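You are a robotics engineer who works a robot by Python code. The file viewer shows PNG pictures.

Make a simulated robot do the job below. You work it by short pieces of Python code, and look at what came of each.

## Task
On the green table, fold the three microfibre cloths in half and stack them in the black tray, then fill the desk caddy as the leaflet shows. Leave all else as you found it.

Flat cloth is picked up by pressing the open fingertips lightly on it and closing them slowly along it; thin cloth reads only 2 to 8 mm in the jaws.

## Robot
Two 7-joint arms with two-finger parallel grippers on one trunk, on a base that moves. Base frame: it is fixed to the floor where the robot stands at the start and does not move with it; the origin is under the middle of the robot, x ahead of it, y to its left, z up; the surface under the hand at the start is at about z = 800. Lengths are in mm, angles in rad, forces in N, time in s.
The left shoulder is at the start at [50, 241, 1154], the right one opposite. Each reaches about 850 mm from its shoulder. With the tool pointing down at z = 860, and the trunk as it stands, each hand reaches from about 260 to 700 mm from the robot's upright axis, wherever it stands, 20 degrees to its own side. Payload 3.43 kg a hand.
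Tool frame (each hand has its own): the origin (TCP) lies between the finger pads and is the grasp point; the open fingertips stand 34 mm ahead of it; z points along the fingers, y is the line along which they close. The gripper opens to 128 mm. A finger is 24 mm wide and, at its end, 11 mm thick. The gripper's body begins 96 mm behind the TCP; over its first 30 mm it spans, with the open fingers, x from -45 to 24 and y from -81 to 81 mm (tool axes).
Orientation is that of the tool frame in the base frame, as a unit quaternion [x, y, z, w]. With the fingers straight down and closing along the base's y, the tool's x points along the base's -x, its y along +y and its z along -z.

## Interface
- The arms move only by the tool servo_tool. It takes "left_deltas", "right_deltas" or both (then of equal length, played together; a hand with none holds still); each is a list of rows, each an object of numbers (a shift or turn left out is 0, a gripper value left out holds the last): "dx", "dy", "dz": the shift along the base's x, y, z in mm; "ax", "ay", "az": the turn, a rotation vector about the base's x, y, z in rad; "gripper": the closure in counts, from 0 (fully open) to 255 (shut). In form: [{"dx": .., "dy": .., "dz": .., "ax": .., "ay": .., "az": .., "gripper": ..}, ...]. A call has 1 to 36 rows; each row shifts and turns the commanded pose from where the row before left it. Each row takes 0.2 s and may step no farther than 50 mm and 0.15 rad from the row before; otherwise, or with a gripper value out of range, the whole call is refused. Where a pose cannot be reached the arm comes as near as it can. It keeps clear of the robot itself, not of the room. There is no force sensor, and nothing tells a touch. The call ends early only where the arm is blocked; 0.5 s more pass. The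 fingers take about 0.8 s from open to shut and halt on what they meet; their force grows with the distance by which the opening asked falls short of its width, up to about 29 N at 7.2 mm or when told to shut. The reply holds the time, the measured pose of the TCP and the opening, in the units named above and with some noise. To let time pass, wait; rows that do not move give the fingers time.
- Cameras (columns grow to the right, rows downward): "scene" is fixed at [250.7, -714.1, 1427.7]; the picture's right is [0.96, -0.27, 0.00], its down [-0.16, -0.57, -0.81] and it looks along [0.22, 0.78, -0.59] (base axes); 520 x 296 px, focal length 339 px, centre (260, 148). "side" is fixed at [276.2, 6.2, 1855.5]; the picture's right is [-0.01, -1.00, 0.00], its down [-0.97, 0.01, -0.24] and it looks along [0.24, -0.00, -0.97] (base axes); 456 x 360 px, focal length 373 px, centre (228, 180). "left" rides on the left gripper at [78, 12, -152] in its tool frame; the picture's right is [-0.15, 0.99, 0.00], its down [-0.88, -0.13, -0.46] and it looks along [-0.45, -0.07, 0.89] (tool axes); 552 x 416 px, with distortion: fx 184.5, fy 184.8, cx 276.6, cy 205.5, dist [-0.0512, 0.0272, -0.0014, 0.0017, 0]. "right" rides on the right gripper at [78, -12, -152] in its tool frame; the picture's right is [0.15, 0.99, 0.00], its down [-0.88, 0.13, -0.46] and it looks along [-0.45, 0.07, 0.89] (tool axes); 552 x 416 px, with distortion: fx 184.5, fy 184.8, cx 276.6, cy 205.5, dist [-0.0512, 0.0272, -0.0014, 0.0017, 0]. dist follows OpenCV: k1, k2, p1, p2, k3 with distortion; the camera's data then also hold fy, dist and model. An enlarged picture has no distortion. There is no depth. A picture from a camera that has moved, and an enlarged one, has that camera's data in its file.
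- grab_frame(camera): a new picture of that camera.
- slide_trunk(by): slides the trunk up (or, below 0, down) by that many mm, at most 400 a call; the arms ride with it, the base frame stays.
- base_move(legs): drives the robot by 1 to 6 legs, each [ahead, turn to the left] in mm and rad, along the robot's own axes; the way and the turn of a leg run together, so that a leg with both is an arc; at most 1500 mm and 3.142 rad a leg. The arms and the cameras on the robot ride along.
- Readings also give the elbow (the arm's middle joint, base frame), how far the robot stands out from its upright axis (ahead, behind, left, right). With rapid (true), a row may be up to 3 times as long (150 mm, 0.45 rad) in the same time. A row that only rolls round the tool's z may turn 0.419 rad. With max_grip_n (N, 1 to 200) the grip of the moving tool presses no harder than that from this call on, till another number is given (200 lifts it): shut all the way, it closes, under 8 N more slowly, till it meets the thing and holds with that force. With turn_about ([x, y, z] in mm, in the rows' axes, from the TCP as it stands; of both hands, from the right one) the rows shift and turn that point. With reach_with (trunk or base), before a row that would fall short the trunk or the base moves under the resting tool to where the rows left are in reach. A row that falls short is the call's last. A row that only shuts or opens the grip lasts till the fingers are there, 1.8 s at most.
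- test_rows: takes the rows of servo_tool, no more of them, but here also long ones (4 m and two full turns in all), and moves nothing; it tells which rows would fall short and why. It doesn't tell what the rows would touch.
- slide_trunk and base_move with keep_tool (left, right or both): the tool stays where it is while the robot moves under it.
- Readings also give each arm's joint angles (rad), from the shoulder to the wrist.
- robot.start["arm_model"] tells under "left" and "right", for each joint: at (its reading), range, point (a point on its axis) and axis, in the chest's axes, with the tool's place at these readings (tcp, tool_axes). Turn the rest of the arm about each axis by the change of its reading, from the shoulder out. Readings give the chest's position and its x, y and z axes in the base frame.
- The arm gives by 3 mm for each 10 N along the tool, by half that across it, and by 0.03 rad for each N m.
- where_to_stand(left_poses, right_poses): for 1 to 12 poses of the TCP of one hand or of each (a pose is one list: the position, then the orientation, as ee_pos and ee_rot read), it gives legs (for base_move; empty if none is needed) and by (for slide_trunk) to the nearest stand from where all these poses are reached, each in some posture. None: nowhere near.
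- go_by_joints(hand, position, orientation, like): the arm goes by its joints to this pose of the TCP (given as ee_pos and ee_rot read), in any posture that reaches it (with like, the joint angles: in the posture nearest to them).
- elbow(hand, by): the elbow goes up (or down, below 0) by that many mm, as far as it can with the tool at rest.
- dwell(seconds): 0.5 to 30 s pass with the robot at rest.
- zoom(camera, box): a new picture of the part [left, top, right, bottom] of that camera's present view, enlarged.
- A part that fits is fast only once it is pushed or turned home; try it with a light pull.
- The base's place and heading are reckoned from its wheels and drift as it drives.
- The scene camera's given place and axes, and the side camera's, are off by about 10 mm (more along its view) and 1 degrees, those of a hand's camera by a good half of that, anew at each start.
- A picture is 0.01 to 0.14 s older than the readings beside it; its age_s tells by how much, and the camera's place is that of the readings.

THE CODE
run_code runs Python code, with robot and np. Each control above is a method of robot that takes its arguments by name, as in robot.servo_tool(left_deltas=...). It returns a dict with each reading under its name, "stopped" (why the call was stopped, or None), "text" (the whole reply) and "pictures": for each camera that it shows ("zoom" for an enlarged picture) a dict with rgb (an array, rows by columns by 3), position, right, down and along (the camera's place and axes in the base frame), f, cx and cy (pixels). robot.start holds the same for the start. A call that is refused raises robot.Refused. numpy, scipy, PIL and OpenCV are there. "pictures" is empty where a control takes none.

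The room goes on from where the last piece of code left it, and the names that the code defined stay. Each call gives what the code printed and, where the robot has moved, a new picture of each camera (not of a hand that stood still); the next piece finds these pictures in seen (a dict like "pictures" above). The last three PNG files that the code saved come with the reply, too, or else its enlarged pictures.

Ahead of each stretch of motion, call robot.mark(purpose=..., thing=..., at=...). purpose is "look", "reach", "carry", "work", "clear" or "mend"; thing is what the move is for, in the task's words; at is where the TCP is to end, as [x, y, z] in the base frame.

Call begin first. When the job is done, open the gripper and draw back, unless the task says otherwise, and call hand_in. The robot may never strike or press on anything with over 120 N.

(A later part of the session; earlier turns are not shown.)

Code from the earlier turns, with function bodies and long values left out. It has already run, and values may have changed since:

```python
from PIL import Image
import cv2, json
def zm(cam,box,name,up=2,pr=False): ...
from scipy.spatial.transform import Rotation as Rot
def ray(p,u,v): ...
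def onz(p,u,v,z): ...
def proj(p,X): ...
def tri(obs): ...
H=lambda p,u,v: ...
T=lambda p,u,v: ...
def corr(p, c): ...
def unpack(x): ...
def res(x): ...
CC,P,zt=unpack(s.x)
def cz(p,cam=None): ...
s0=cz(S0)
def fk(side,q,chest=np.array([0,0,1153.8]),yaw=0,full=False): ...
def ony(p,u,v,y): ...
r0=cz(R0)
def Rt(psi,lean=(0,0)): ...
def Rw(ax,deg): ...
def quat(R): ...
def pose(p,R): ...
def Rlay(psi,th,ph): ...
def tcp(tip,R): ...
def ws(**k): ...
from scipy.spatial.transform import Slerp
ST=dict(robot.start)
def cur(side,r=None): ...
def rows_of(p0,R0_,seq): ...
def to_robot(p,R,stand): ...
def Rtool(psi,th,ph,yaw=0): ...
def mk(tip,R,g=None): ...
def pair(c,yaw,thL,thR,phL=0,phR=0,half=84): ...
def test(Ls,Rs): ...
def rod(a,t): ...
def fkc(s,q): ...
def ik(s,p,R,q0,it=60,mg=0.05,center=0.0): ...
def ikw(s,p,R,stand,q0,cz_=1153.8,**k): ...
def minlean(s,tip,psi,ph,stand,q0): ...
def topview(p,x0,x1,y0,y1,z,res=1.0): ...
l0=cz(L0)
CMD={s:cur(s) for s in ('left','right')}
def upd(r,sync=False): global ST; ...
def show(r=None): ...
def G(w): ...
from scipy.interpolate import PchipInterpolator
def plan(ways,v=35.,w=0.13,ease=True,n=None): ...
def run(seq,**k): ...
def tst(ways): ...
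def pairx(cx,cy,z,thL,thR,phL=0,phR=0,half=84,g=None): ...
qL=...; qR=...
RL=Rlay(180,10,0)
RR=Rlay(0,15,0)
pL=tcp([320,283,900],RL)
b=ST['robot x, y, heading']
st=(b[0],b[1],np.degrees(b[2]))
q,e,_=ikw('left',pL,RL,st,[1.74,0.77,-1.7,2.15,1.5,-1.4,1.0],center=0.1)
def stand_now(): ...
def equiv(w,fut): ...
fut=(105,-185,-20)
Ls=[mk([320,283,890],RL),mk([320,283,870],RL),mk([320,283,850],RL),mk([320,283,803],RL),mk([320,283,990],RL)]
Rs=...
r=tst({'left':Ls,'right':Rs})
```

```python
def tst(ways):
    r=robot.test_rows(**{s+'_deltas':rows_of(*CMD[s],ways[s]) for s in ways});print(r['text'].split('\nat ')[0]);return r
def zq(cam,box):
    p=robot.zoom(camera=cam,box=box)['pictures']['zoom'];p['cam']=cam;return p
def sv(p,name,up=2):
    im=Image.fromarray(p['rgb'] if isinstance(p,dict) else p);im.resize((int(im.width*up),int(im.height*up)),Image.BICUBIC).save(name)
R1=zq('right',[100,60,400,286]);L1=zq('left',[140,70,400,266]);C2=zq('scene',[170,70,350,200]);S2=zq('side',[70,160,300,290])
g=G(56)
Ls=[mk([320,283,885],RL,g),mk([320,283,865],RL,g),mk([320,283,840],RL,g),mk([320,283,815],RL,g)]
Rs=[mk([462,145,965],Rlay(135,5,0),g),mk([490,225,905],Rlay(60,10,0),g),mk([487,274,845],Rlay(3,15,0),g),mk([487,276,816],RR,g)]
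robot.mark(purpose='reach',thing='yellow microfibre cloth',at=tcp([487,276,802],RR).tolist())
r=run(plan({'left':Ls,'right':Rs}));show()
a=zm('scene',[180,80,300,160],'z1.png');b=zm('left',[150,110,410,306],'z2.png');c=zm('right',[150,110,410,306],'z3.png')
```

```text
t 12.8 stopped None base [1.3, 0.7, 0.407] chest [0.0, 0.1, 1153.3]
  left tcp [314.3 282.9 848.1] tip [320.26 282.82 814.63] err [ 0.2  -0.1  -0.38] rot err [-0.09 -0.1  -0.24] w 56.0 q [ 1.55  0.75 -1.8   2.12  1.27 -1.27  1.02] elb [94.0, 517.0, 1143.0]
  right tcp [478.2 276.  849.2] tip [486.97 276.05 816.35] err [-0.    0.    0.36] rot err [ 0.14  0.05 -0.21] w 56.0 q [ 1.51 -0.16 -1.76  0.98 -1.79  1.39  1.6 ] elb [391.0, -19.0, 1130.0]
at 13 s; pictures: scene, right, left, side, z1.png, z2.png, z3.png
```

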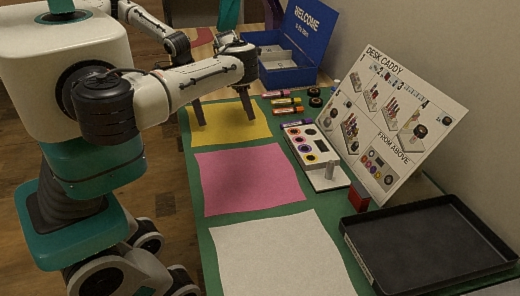

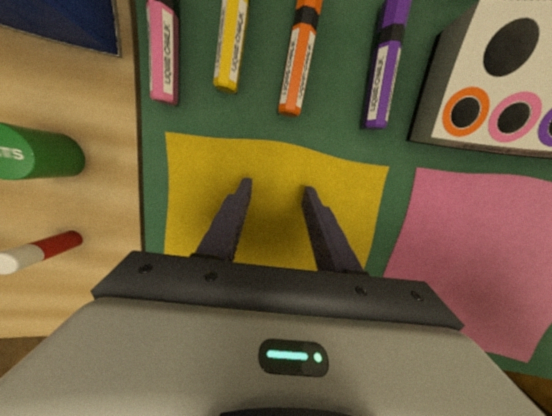

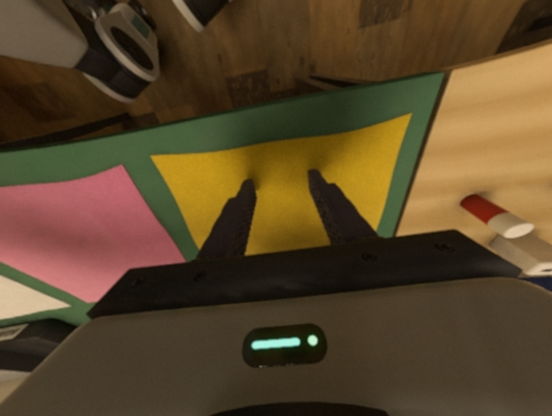

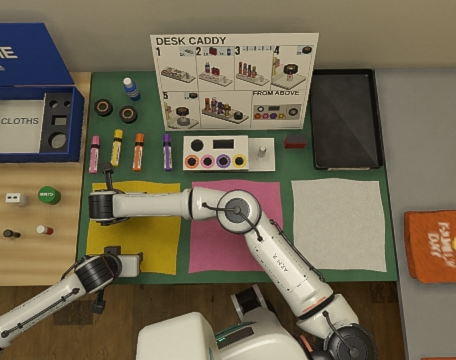

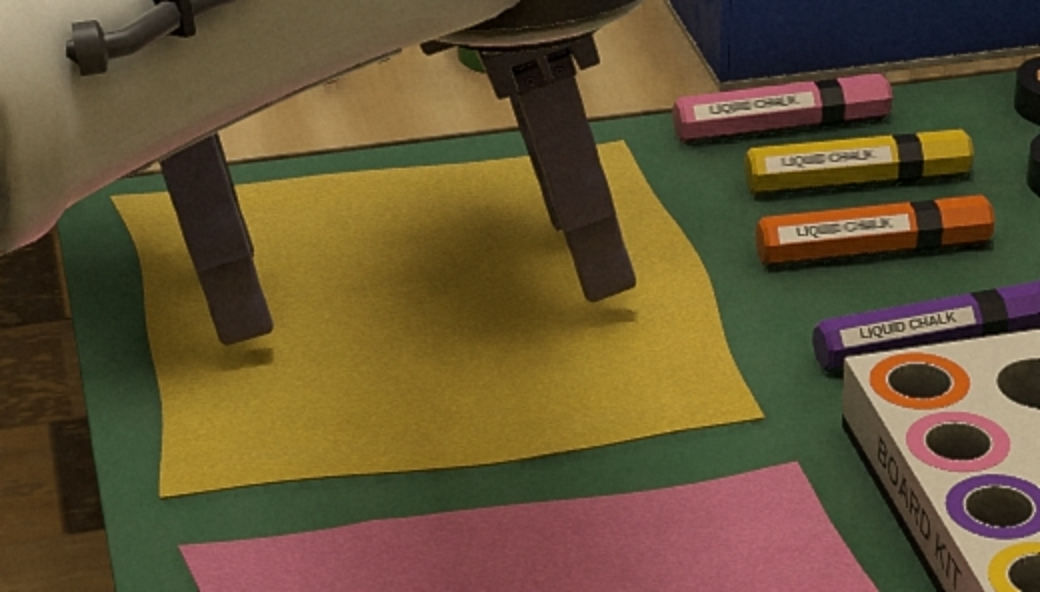

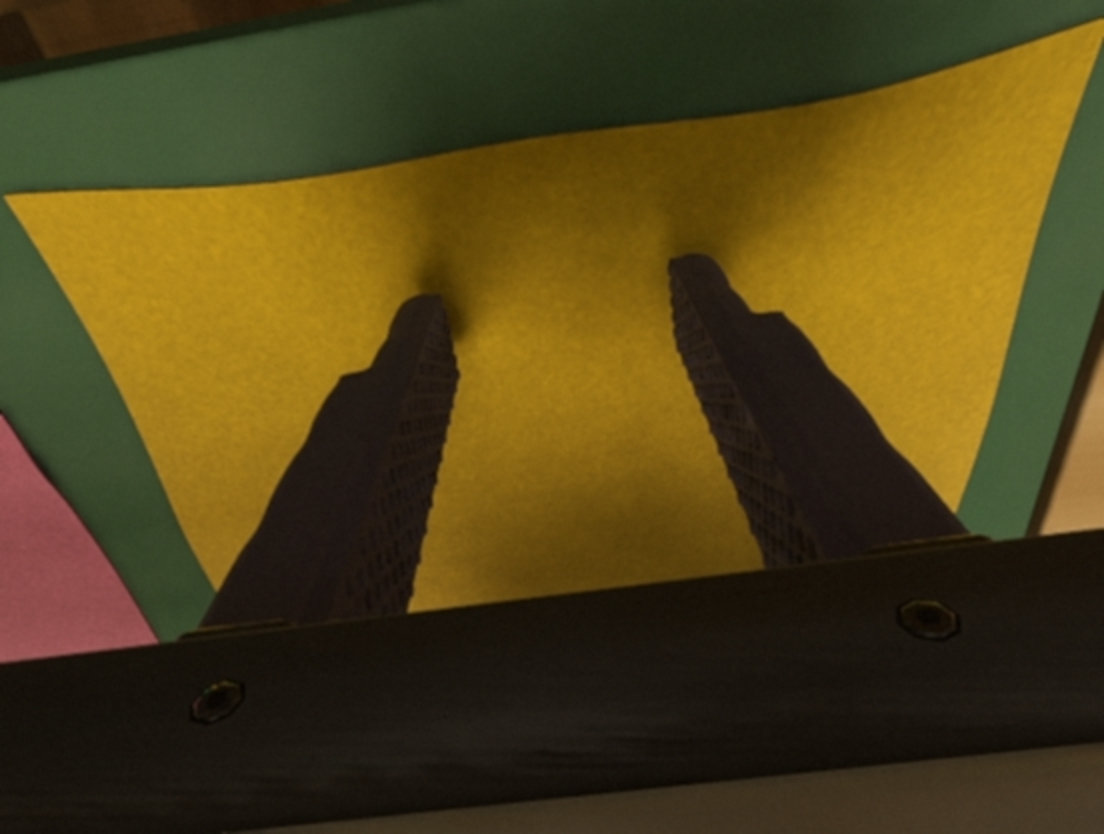

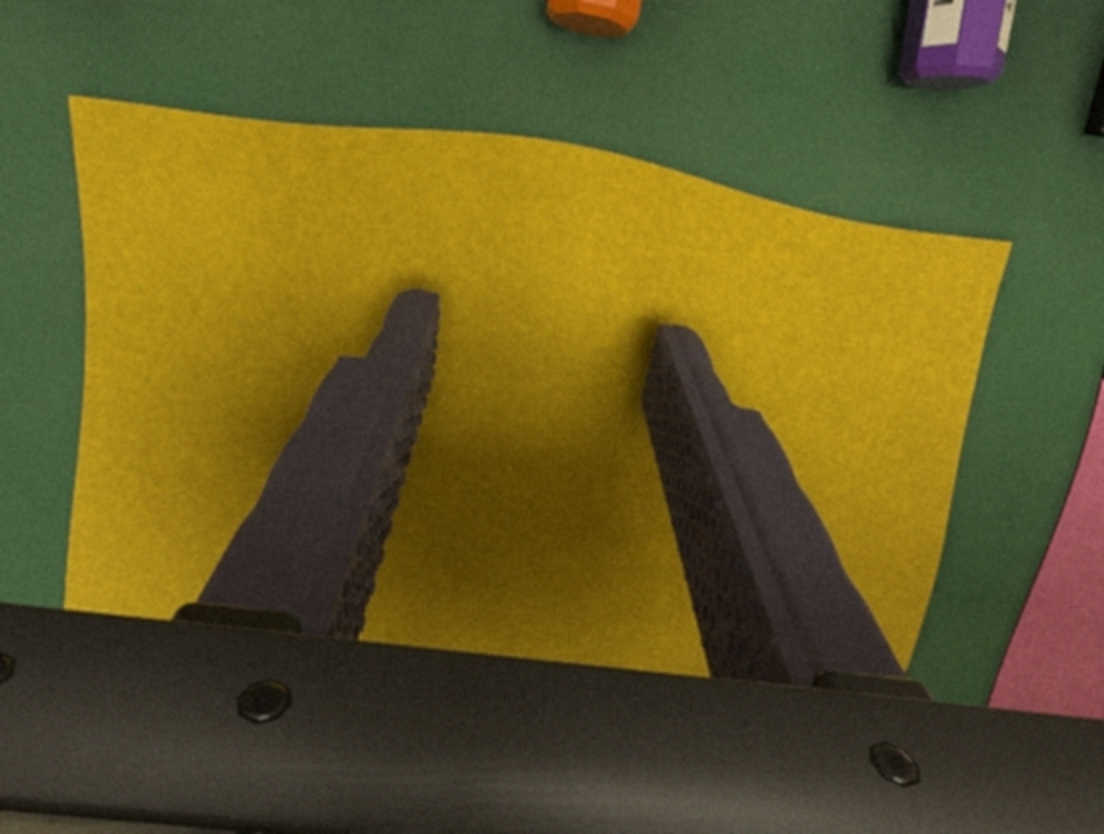

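```python
b['cam']='left';c['cam']='right';a['cam']='scene';L2,R2,C3=b,c,a
R2m=zq('right',[120,0,430,160]);R2c=zq('right',[400,0,552,160])
for z in (799,801,803):
    print(z,onz(*H(cz(L2),4,195),z),onz(*H(cz(R2),68,96),z),onz(*H(cz(R2),1012,242),z))
print(P['YNR'],P['YFL'],P['YFR'])
print(proj(cz(C3),[320,283-39,815])*2,proj(cz(C3),[487,276-39,816])*2)
print(proj(cz(L2),np.array([320.3,282.8-28,814.6])+10*cur('left')[1][:,0])*2,proj(cz(L2),np.array([320.3,282.8+28,814.6])+10*cur('left')[1][:,0])*2)
print(proj(cz(R2),np.array([487,276+28,816.3])+10*cur('right')[1][:,0])*2,proj(cz(R2),np.array([487,276-28,816.3])+10*cur('right')[1][:,0])*2)
sv(R2m,'z1.png');sv(R2c,'z2.png')
```

```text
799 [267.12 156.67 799.  ] [534.98 405.55 799.  ] [534.71 143.49 799.  ]
801 [266.55 158.15 801.  ] [534.81 404.45 801.  ] [534.54 144.79 801.  ]
803 [265.98 159.64 803.  ] [534.64 403.35 803.  ] [534.37 146.09 803.  ]
[267.62 155.29 800.41] [532.49 409.24 800.44] [530.25 149.69 800.5 ]
[253.08 339.72] [618.25 296.14]
[432.63 318.06] [651.45 286.25]
[429.95 301.83] [643.37 331.75]
at 13 s; pictures: z1.png, z2.png
```

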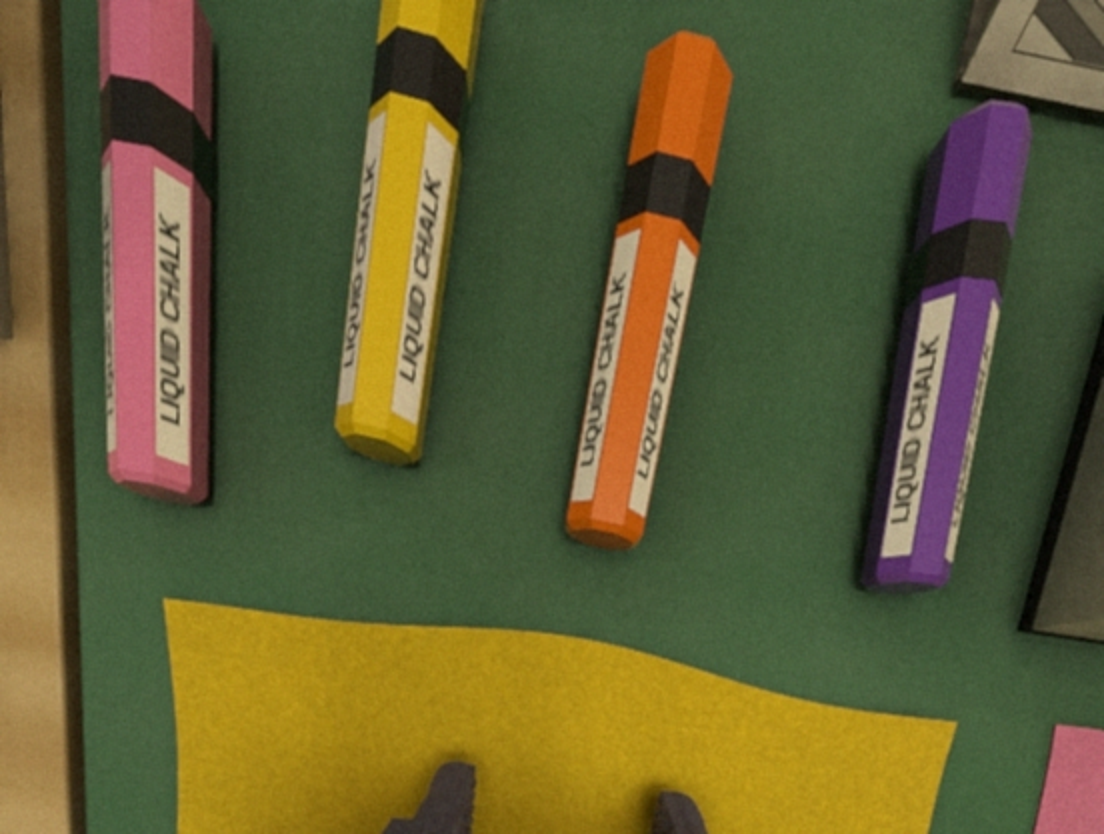

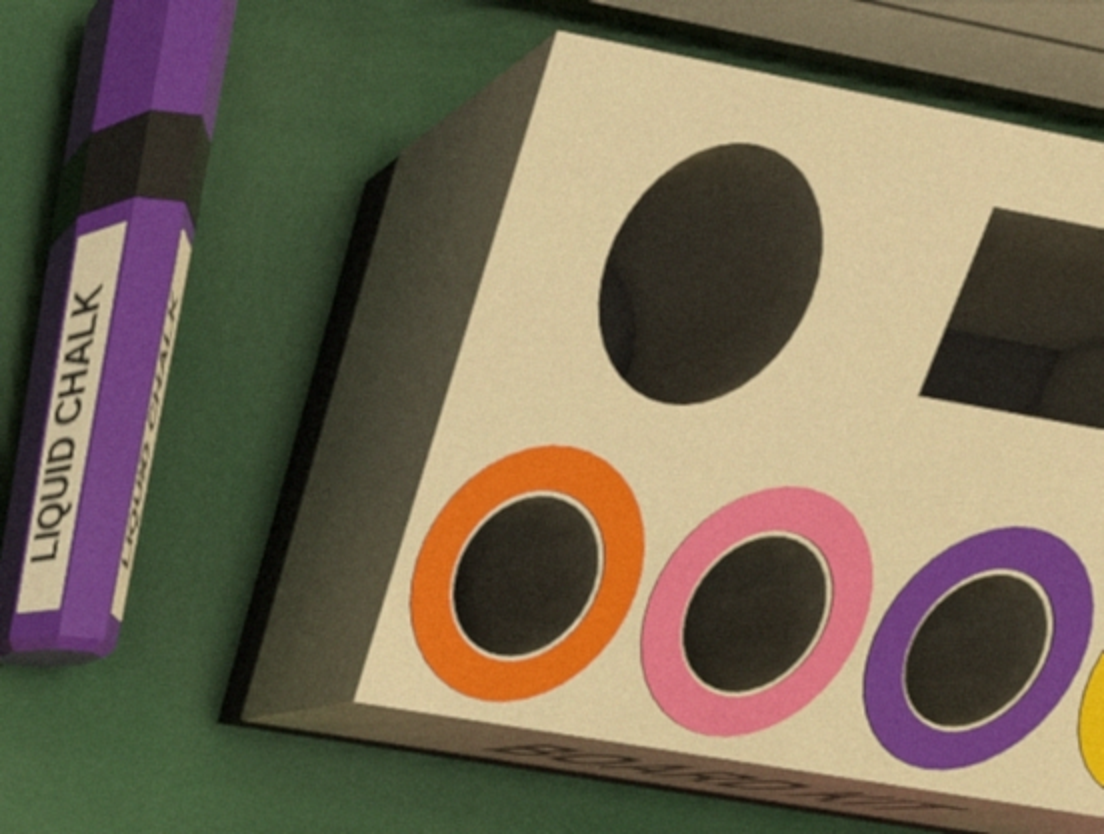

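```python
print('right tips',onz(*H(cz(R2),439,293),819),onz(*H(cz(R2),660,325),819))
print('right edges',[onz(*H(cz(R2),*uv),801) for uv in [(84,250),(85,330),(80,450),(980,370),(955,480),(935,590)]])
print('left tips',onz(*H(cz(L2),441,295),813),onz(*H(cz(L2),670,260),813))
print('left edges',[onz(*H(cz(L2),*uv),801) for uv in [(70,295),(115,380),(160,480),(1062,140),(1030,260),(1005,370)]])
```

```text
right tips [499.24 301.89 819.  ] [499.03 243.94 819.  ]
right edges [array([495.76, 399.78, 801.  ]), array([473.83, 399.17, 801.  ]), array([438.79, 400.  , 801.  ]), array([497.48, 144.03, 801.  ]), array([463.5 , 142.57, 801.  ]), array([427.45, 139.41, 801.  ])]
left tips [304.22 258.48 813.  ] [303.88 315.76 813.  ]
left edges [array([294.59, 159.67, 801.  ]), array([322.23, 158.11, 801.  ]), array([360.81, 153.47, 801.  ]), array([293.72, 412.3 , 801.  ]), array([325.76, 412.18, 801.  ]), array([361.88, 413.32, 801.  ])]
at 13 s; pictures: none, as the robot has not moved
```

```python
robot.mark(purpose='reach',thing='yellow microfibre cloth',at=tcp([487,274.5,802],RR).tolist())
r=run(plan({'left':[mk([320,281.5,801.3],RL)],'right':[mk([487,274.5,802],RR)]},n=4));show()
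a=zm('scene',[185,90,285,150],'z1.png')
```

```text
t 14.1 stopped None base [1.3, 0.8, 0.407] chest [-0.6, -0.2, 1153.4]
  left tcp [314.4 281.9 836.8] tip [320.43 281.89 803.34] err [0.3  0.4  2.02] rot err [ 0.02 -0.21 -0.23] w 56.0 q [ 1.52  0.74 -1.81  2.11  1.24 -1.26  1.02] elb [96.0, 516.0, 1137.0]
  right tcp [477.6 275.1 836.9] tip [486.37 275.16 804.05] err [-0.6   0.6   2.06] rot err [ 0.13  0.05 -0.1 ] w 55.9 q [ 1.49 -0.16 -1.77  0.97 -1.8   1.37  1.6 ] elb [390.0, -19.0, 1124.0]
at 14 s; pictures: scene, right, left, side, z1.png
```

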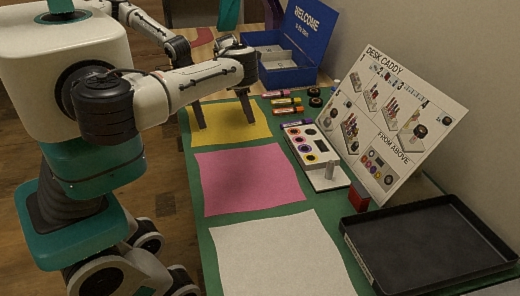

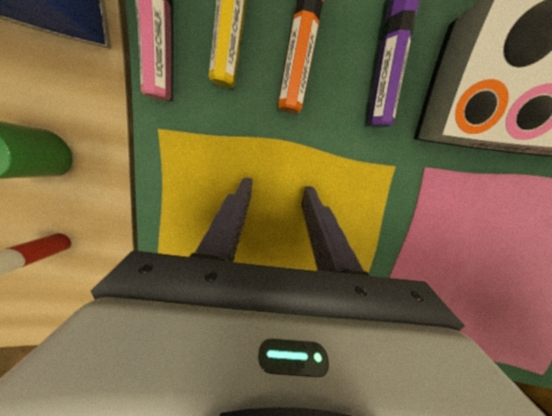

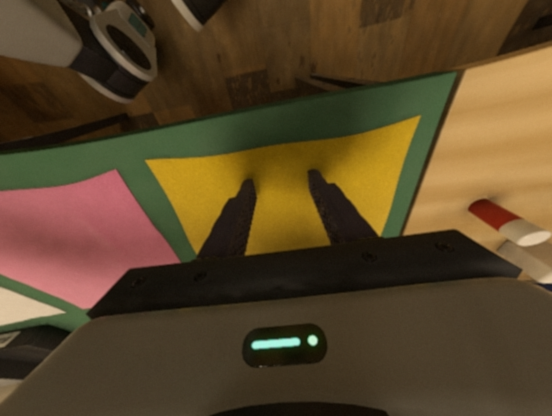

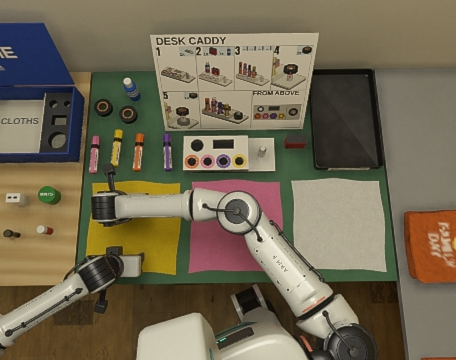

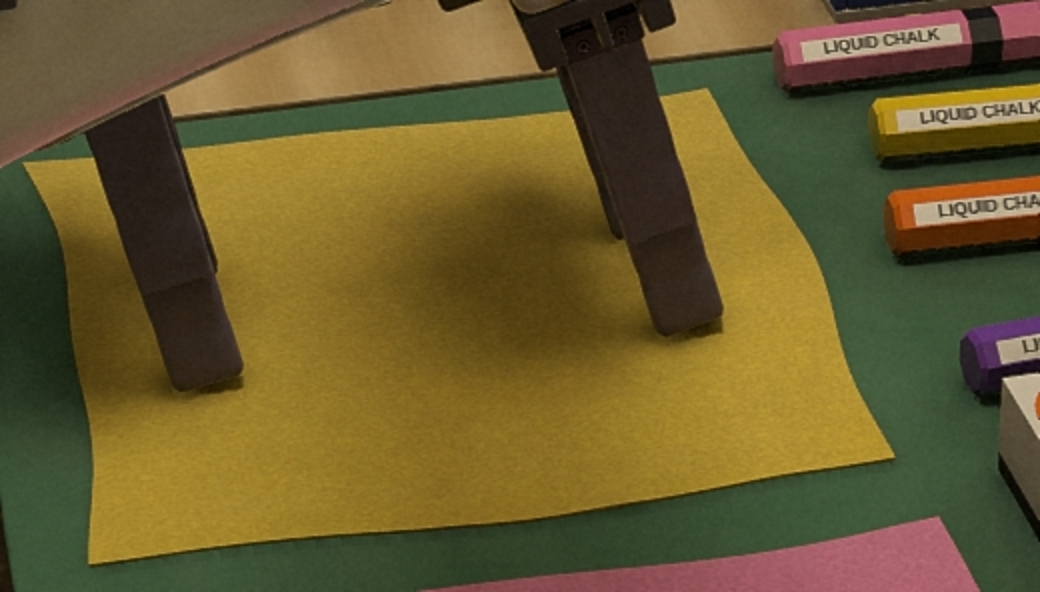

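```python
def close_slow(sides,w0,n=8,w1=0,**k):
    gs=np.linspace(G(w0),G(w1),n+1)[1:]
    seq={s:[(CMD[s][0],CMD[s][1],g) for g in gs]+[(CMD[s][0],CMD[s][1],gs[-1])] for s in sides}
    return run(seq,**k)
robot.mark(purpose='work',thing='yellow microfibre cloth',at=CMD['right'][0].tolist())
r=close_slow(['left','right'],56);show()
a=zm('scene',[185,90,285,150],'z1.png');b=zm('left',[150,110,410,306],'z2.png');c=zm('right',[150,110,410,306],'z3.png')
```

```text
t 17.9 stopped None base [1.3, 0.7, 0.407] chest [-0.4, -0.3, 1153.3]
  left tcp [315.  281.1 836.8] tip [320.96 281.15 803.33] err [ 0.9  -0.4   2.02] rot err [ 0.14 -0.1  -0.33] w 2.3 q [ 1.52  0.74 -1.81  2.11  1.24 -1.26  1.02] elb [97.0, 515.0, 1136.0]
  right tcp [477.4 274.3 836.9] tip [486.17 274.35 804.05] err [-0.8  -0.2   2.06] rot err [ 0.14  0.05 -0.21] w 2.8 q [ 1.49 -0.16 -1.77  0.98 -1.8   1.37  1.61] elb [391.0, -19.0, 1124.0]
at 18 s; pictures: scene, right, left, side, z1.png, z2.png, z3.png
```

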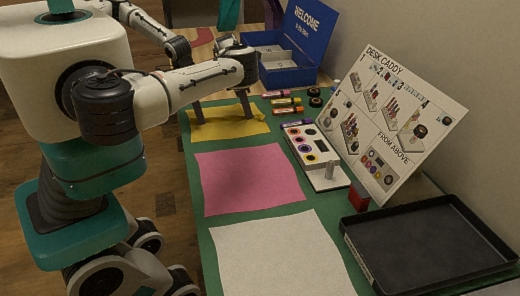

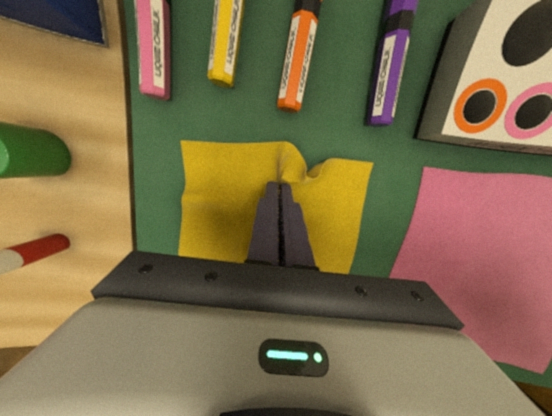

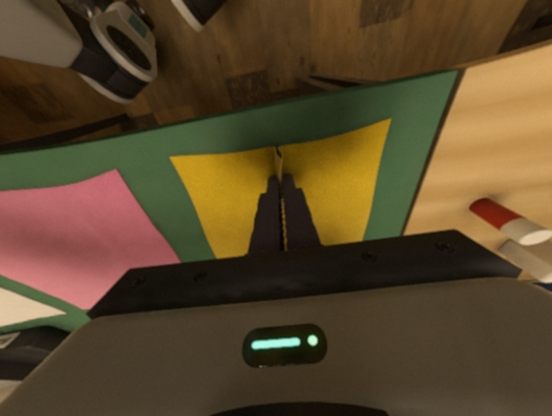

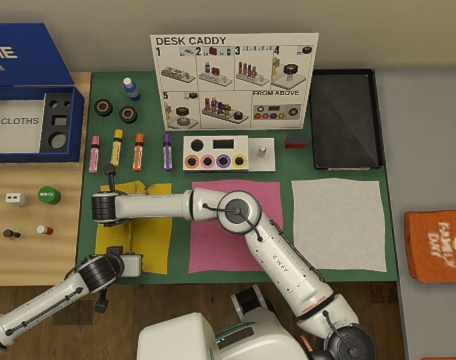

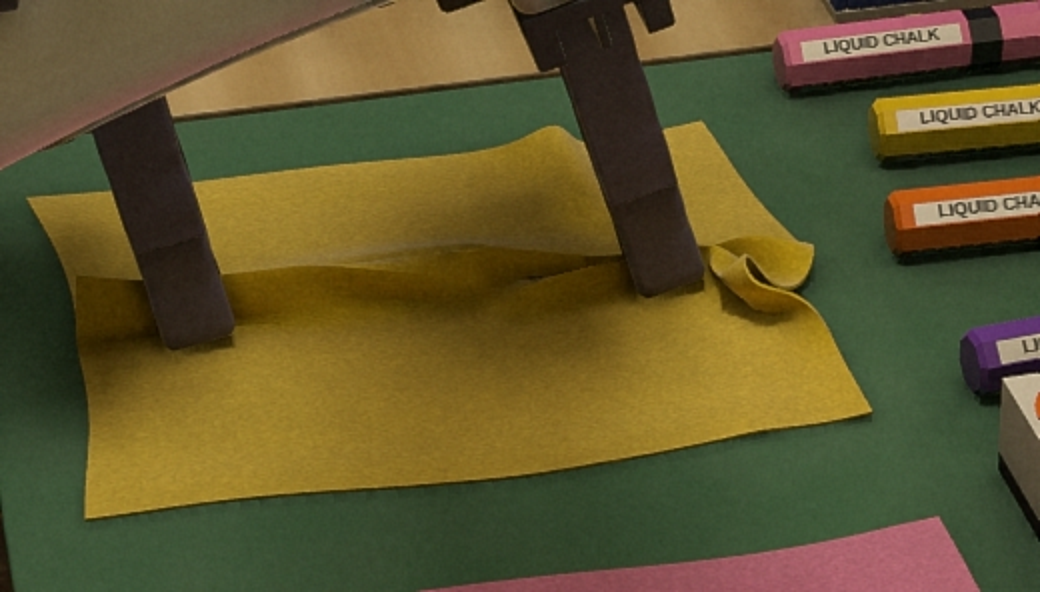

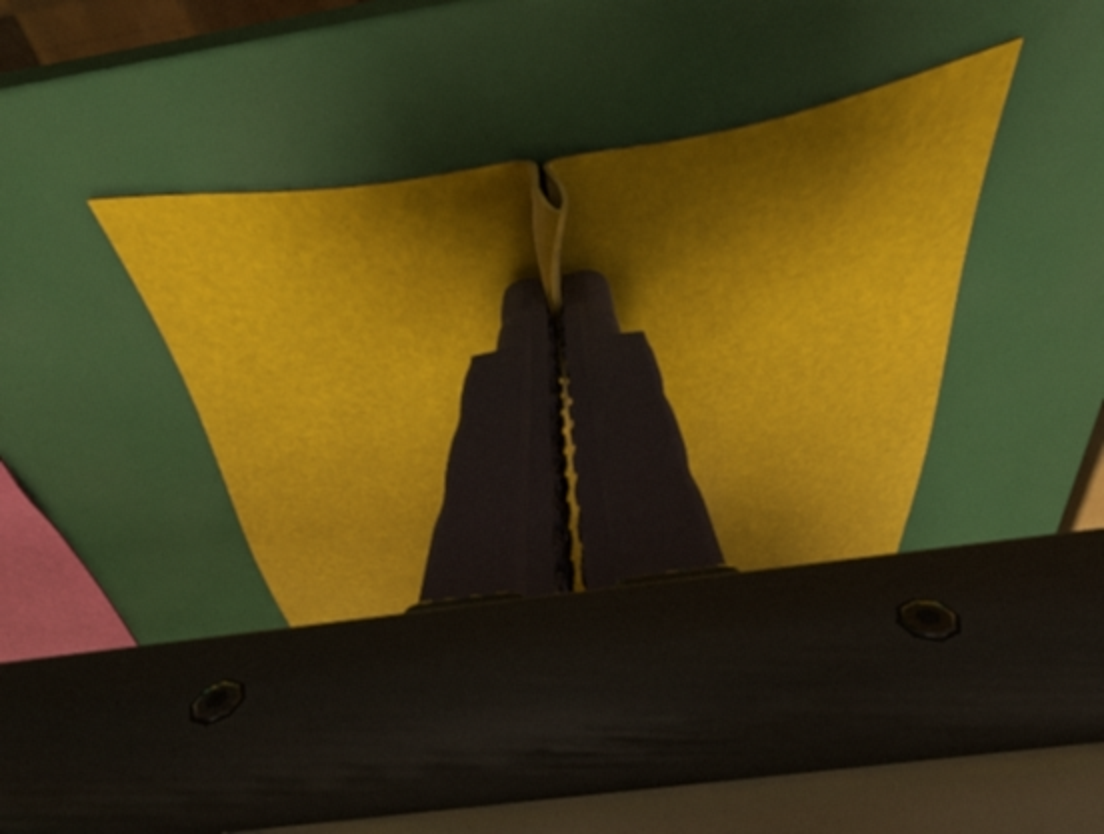

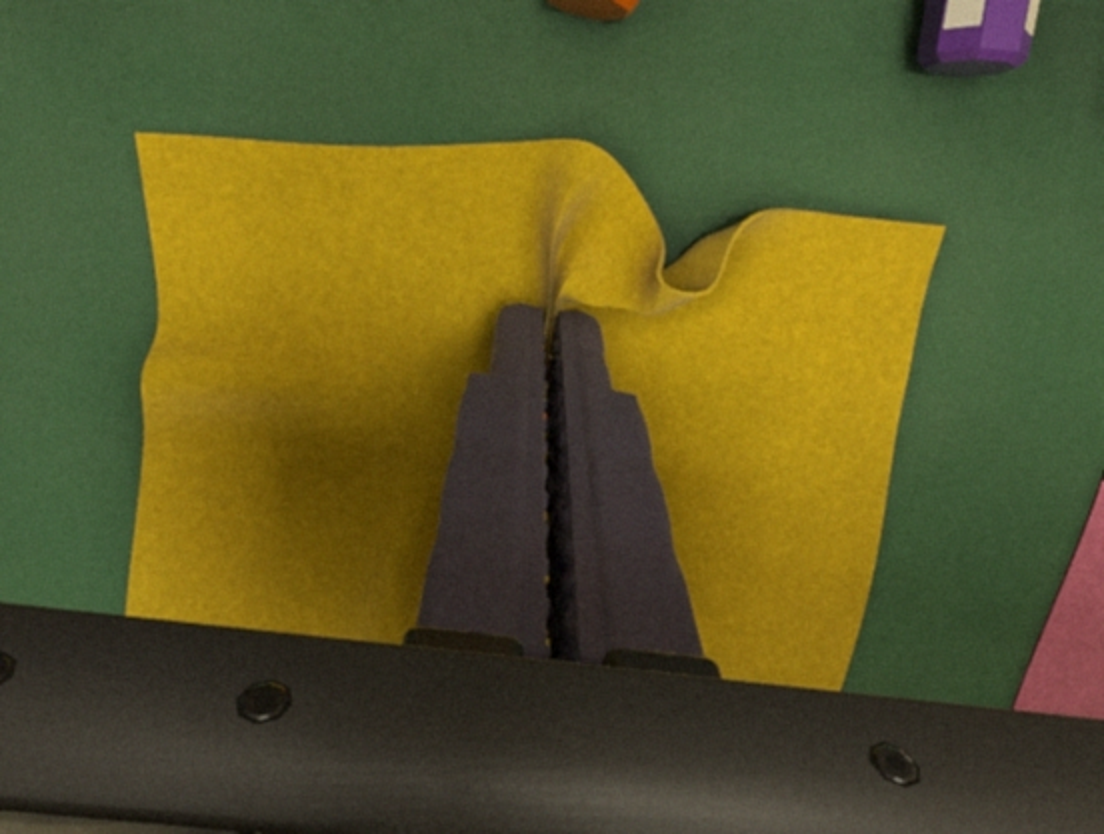

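```python
robot.mark(purpose='work',thing='yellow microfibre cloth',at=tcp([487,274.5,985],RR).tolist())
r=run(plan({'left':[mk([320,281.5,985],RL)],'right':[mk([487,274.5,985],RR)]},v=20));show()
a=zm('scene',[170,40,330,160],'z1.png');b=zm('left',[150,110,410,306],'z2.png');c=zm('right',[150,110,410,306],'z3.png')
```

```text
t 20.8 stopped None base [1.3, 0.7, 0.407] chest [-0.1, -0.0, 1153.8]
  left tcp [ 314.5  281.4 1018.3] tip [320.26 281.45 984.79] err [ 0.4  -0.1  -0.18] rot err [ 0.14  0.24 -0.33] w 2.3 q [ 1.86  0.75 -1.55  2.09  1.72 -1.55  0.94] elb [85.0, 513.0, 1222.0]
  right tcp [ 477.4  274.6 1018.3] tip [486.16 274.58 985.45] err [-0.8   0.1   0.46] rot err [ 0.03  0.07 -0.23] w 2.8 q [ 1.78 -0.15 -1.58  0.97 -1.63  1.64  1.52] elb [387.0, -23.0, 1218.0]
at 22 s; pictures: scene, right, left, side, z1.png, z2.png, z3.png
```

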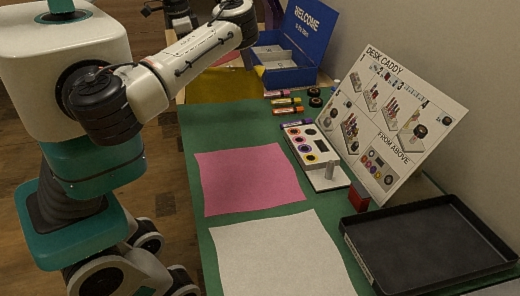

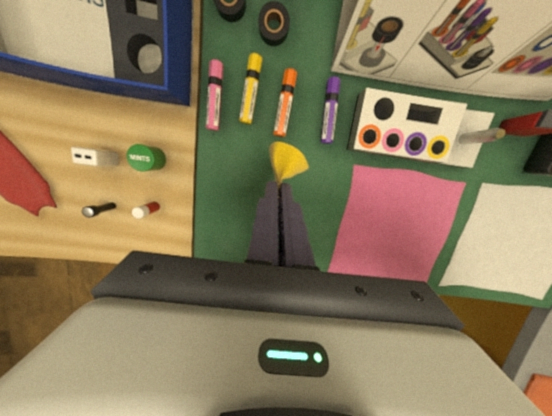

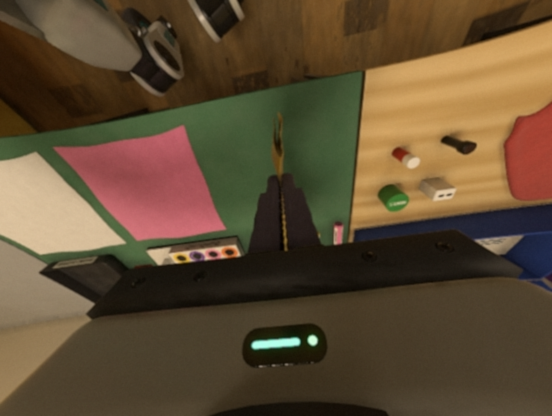

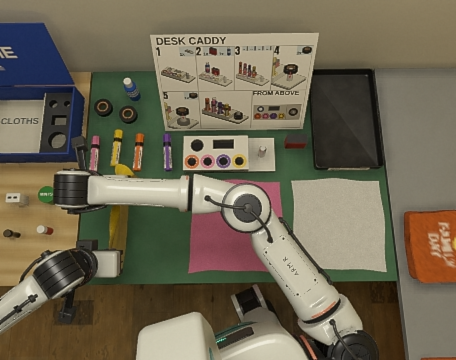

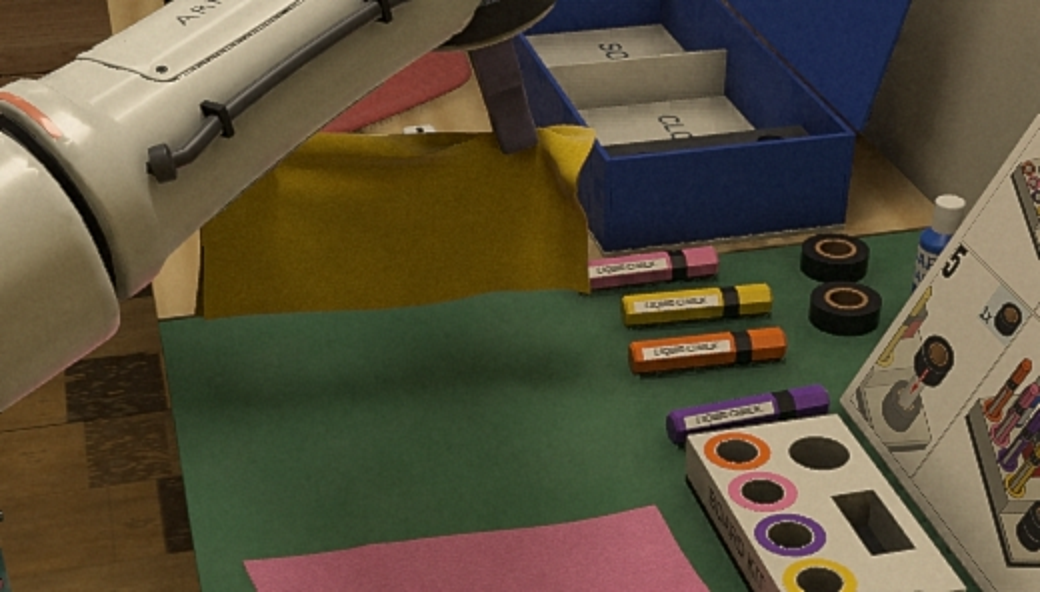

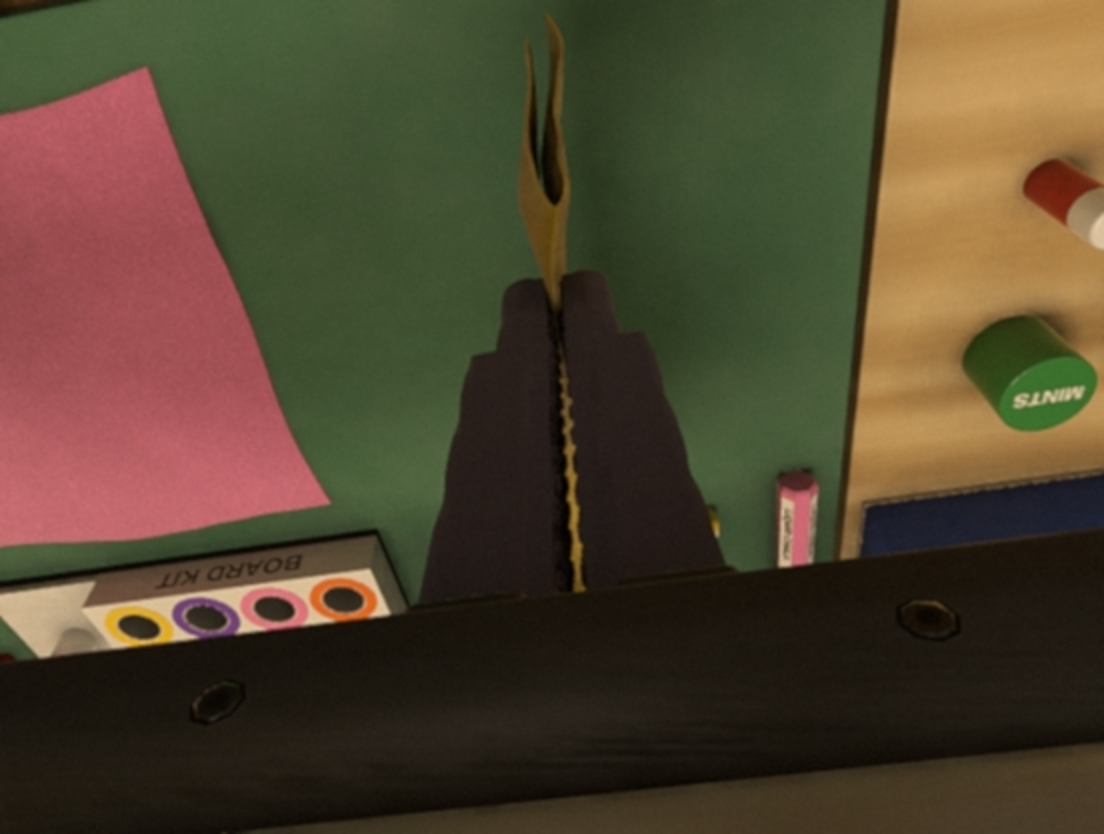

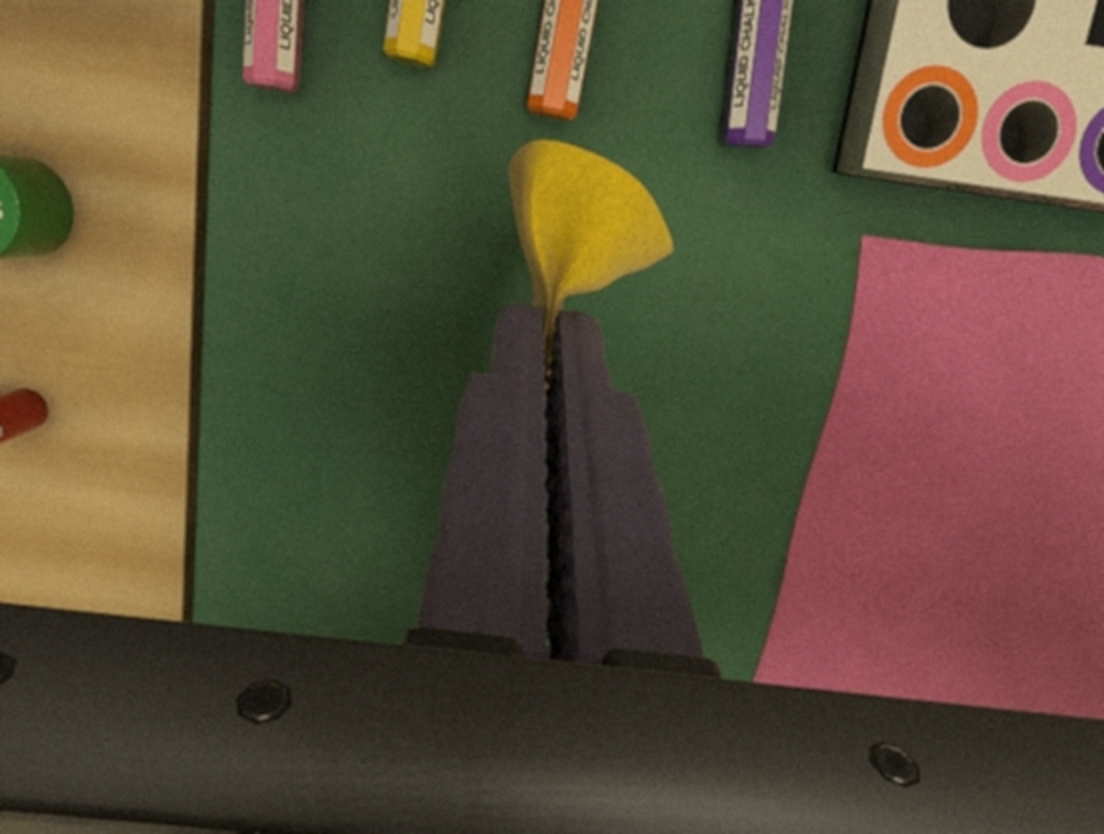

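```python
R3a=zq('right',[190,0,400,158]);R3b=zq('right',[340,60,530,203]);S3=zq('side',[178,110,316,180]);S3b=zq('side',[82,68,182,182]);C4=zq('scene',[255,75,375,215])
L3=zq('left',[250,30,420,158]);sv(L3,'z1.png');sv(R3a,'z2.png');sv(R3b,'z3.png')
lp=cz(seen['left'],'left');print(onz(lp,305,76,0))
```

```text
[271.7  463.35   0.  ]
at 22 s; pictures: z1.png, z2.png, z3.png
```

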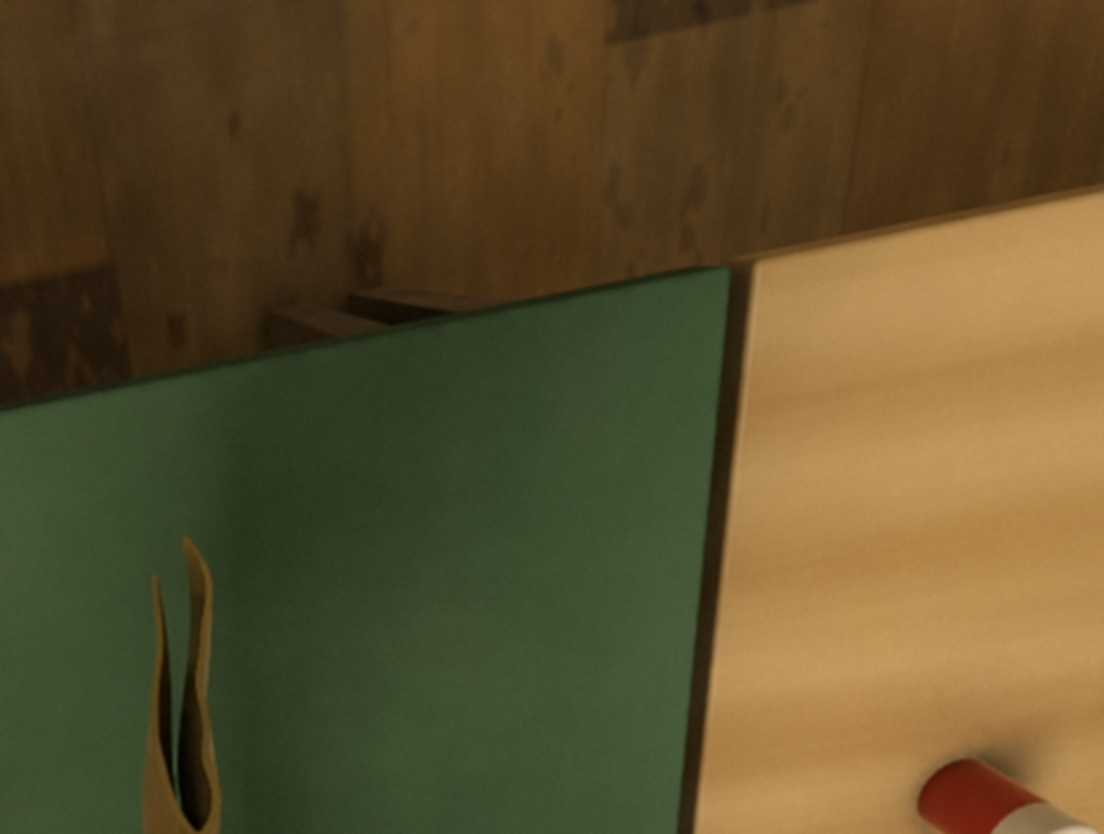

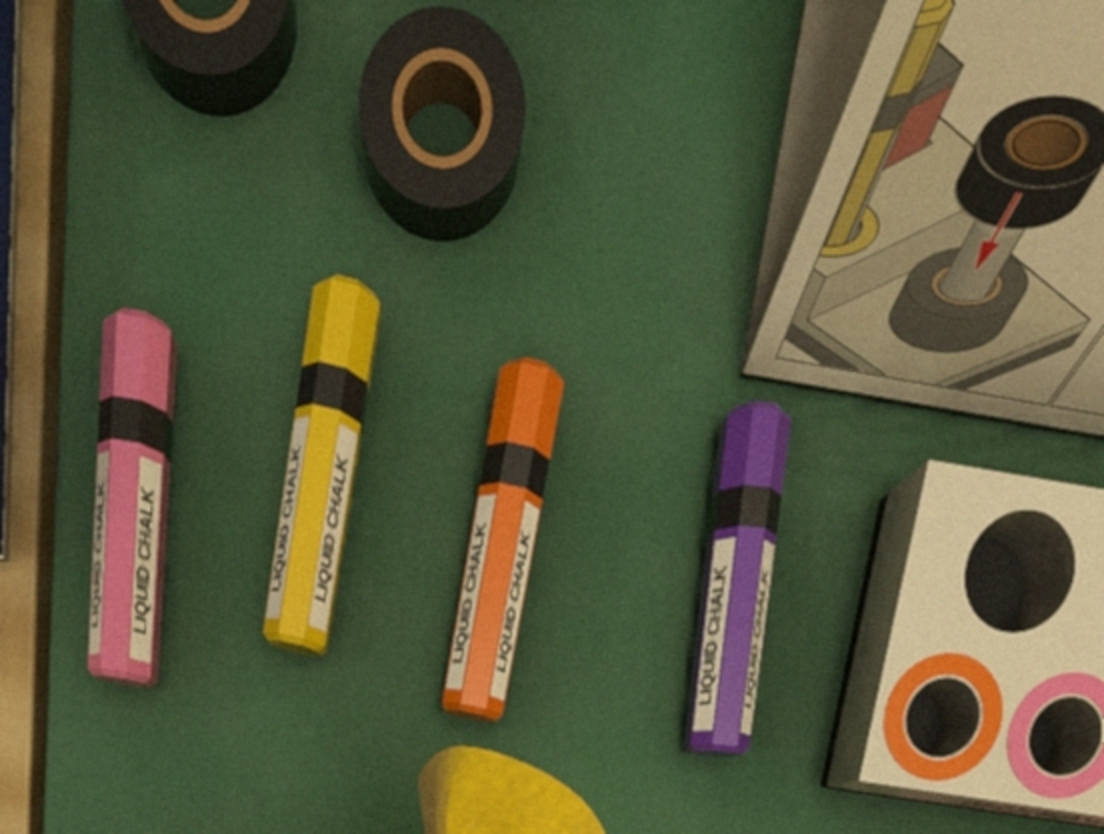

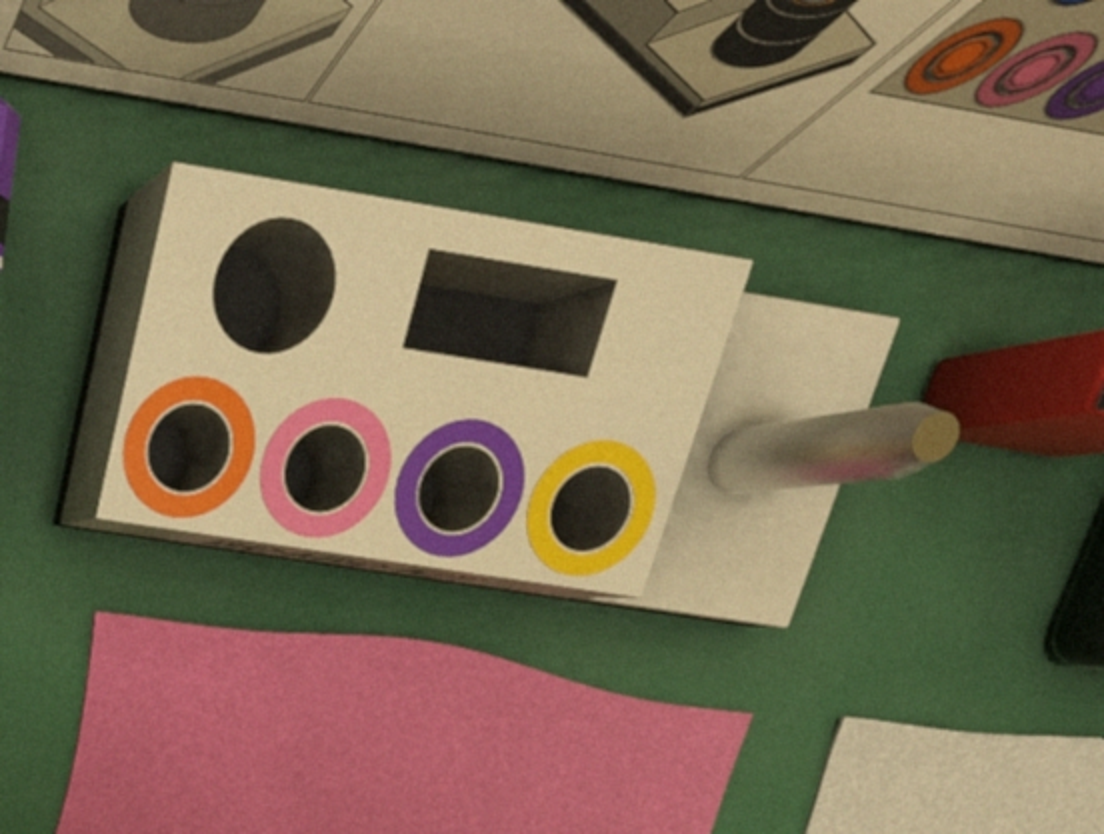

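```python
robot.mark(purpose='carry',thing='yellow microfibre cloth',at=[776,-414,838])
r=upd(robot.base_move(legs=[[0,float(np.radians(-85)-0.406)]]),True);show();print(r['stands out'])
```

```text
t 26.6 stopped None base [1.6, -5.2, -1.522] chest [0.2, -0.1, 1153.8]
  left tcp [ 153.6 -393.5 1018.2] tip [ 151.57 -399.02  984.71] err [0. 0. 0.] rot err [0. 0. 0.] w 2.3 q [ 1.85  0.75 -1.55  2.09  1.72 -1.55  0.94] elb [451.0, -259.0, 1222.0]
  right tcp [  90.1 -543.5 1017.5] tip [  87.01 -551.71  984.65] err [0. 0. 0.] rot err [0. 0. 0.] w 2.6 q [ 1.78 -0.15 -1.58  0.97 -1.63  1.64  1.52] elb [-157.0, -354.0, 1217.0]
[600.0, 280.0, 500.0, 300.0]
at 27 s; pictures: scene, right, left, side
```

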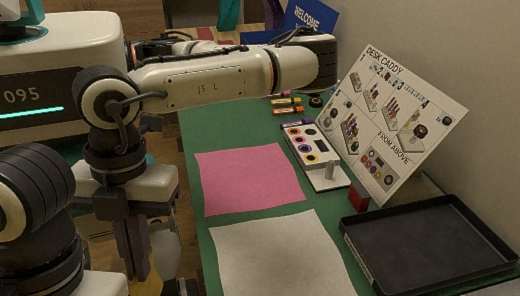

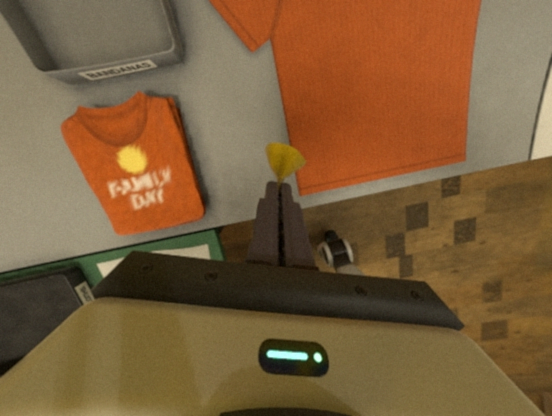

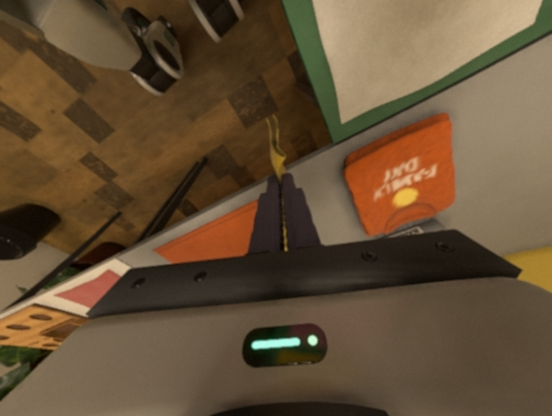

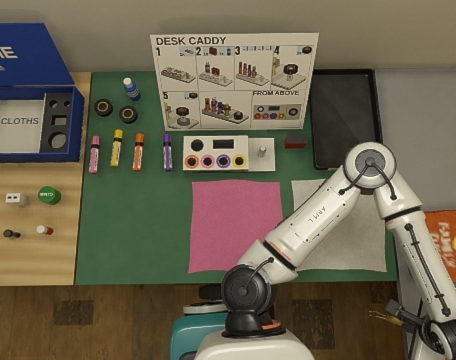

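```python
rp=cz(seen['right'],'right');lp=cz(seen['left'],'left')
print('bin foot',onz(rp,181,64,800),onz(rp,60,84,800))
print('green corner',onz(lp,334,143,800),'white NR',onz(lp,341,123,801),P['WNR'],'green front edge',onz(lp,282,0,800),'grey edge',onz(rp,520,161,800),onz(rp,330,202,800))
h=ST['robot x, y, heading'][2];tg=np.radians(-20)
A=np.array([[np.cos(h),np.sin(tg)-np.sin(h)],[np.sin(h),np.cos(h)-np.cos(tg)]]);s_,R_=np.linalg.solve(A,[103,-185]);print(s_,R_,R_*(tg-h),tg-h)
```

```text
bin foot [ 205.65 -791.01  800.  ] [ 424.84 -797.6   800.  ]
green corner [ 245.08 -463.47  800.  ] white NR [ 268.17 -434.25  801.  ] [ 271.65 -434.59  800.5 ] green front edge [ 245.99 -247.81  800.  ] grey edge [-437.49 -473.19  800.  ] [ -24.39 -475.4   800.  ]
48.55387528598191 153.2175550381229 179.71410262260562 1.172934149601134
at 27 s; pictures: none, as the robot has not moved
```

```python
robot.mark(purpose='carry',thing='yellow microfibre cloth',at=[776,-414,838])
r=upd(robot.base_move(legs=[[50,0],[180,1.173]]),True);show();print(r['text'][:200])
```

```text
t 34.5 stopped stopped in leg 2: the robot was blocked (the scanner: something stands in the base's way); the commanded pose is now the measured one base [49.7, -153.2, -0.76] chest [50.0, -152.8, 1153.8]
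  left tcp [ 432.4 -331.9 1018.3] tip [ 434.7  -337.26  984.8 ] err [0. 0. 0.] rot err [0. 0. 0.] w 2.3 q [ 1.85  0.75 -1.55  2.09  1.72 -1.55  0.94] elb [555.0, -30.0, 1221.0]
  right tcp [ 490.3 -484.  1017.2] tip [ 493.69 -492.07  984.35] err [0. 0. 0.] rot err [0. 0. 0.] w 2.6 q [ 1.78 -0.15 -1.58  0.97 -1.63  1.64  1.52] elb [181.0, -518.0, 1217.0]
time_s: 34.5
left_ee_pos: [432.4, -331.9, 1018.3]
left_ee_rot: [0.552, 0.829, -0.047, 0.072]
left_width: 2.3
left_joint angles: [1.855, 0.75, -1.552, 2.093, 1.717, -1.55, 0.939]
left_elbow: [555.0, -3
at 34 s; pictures: scene, right, left, side
```

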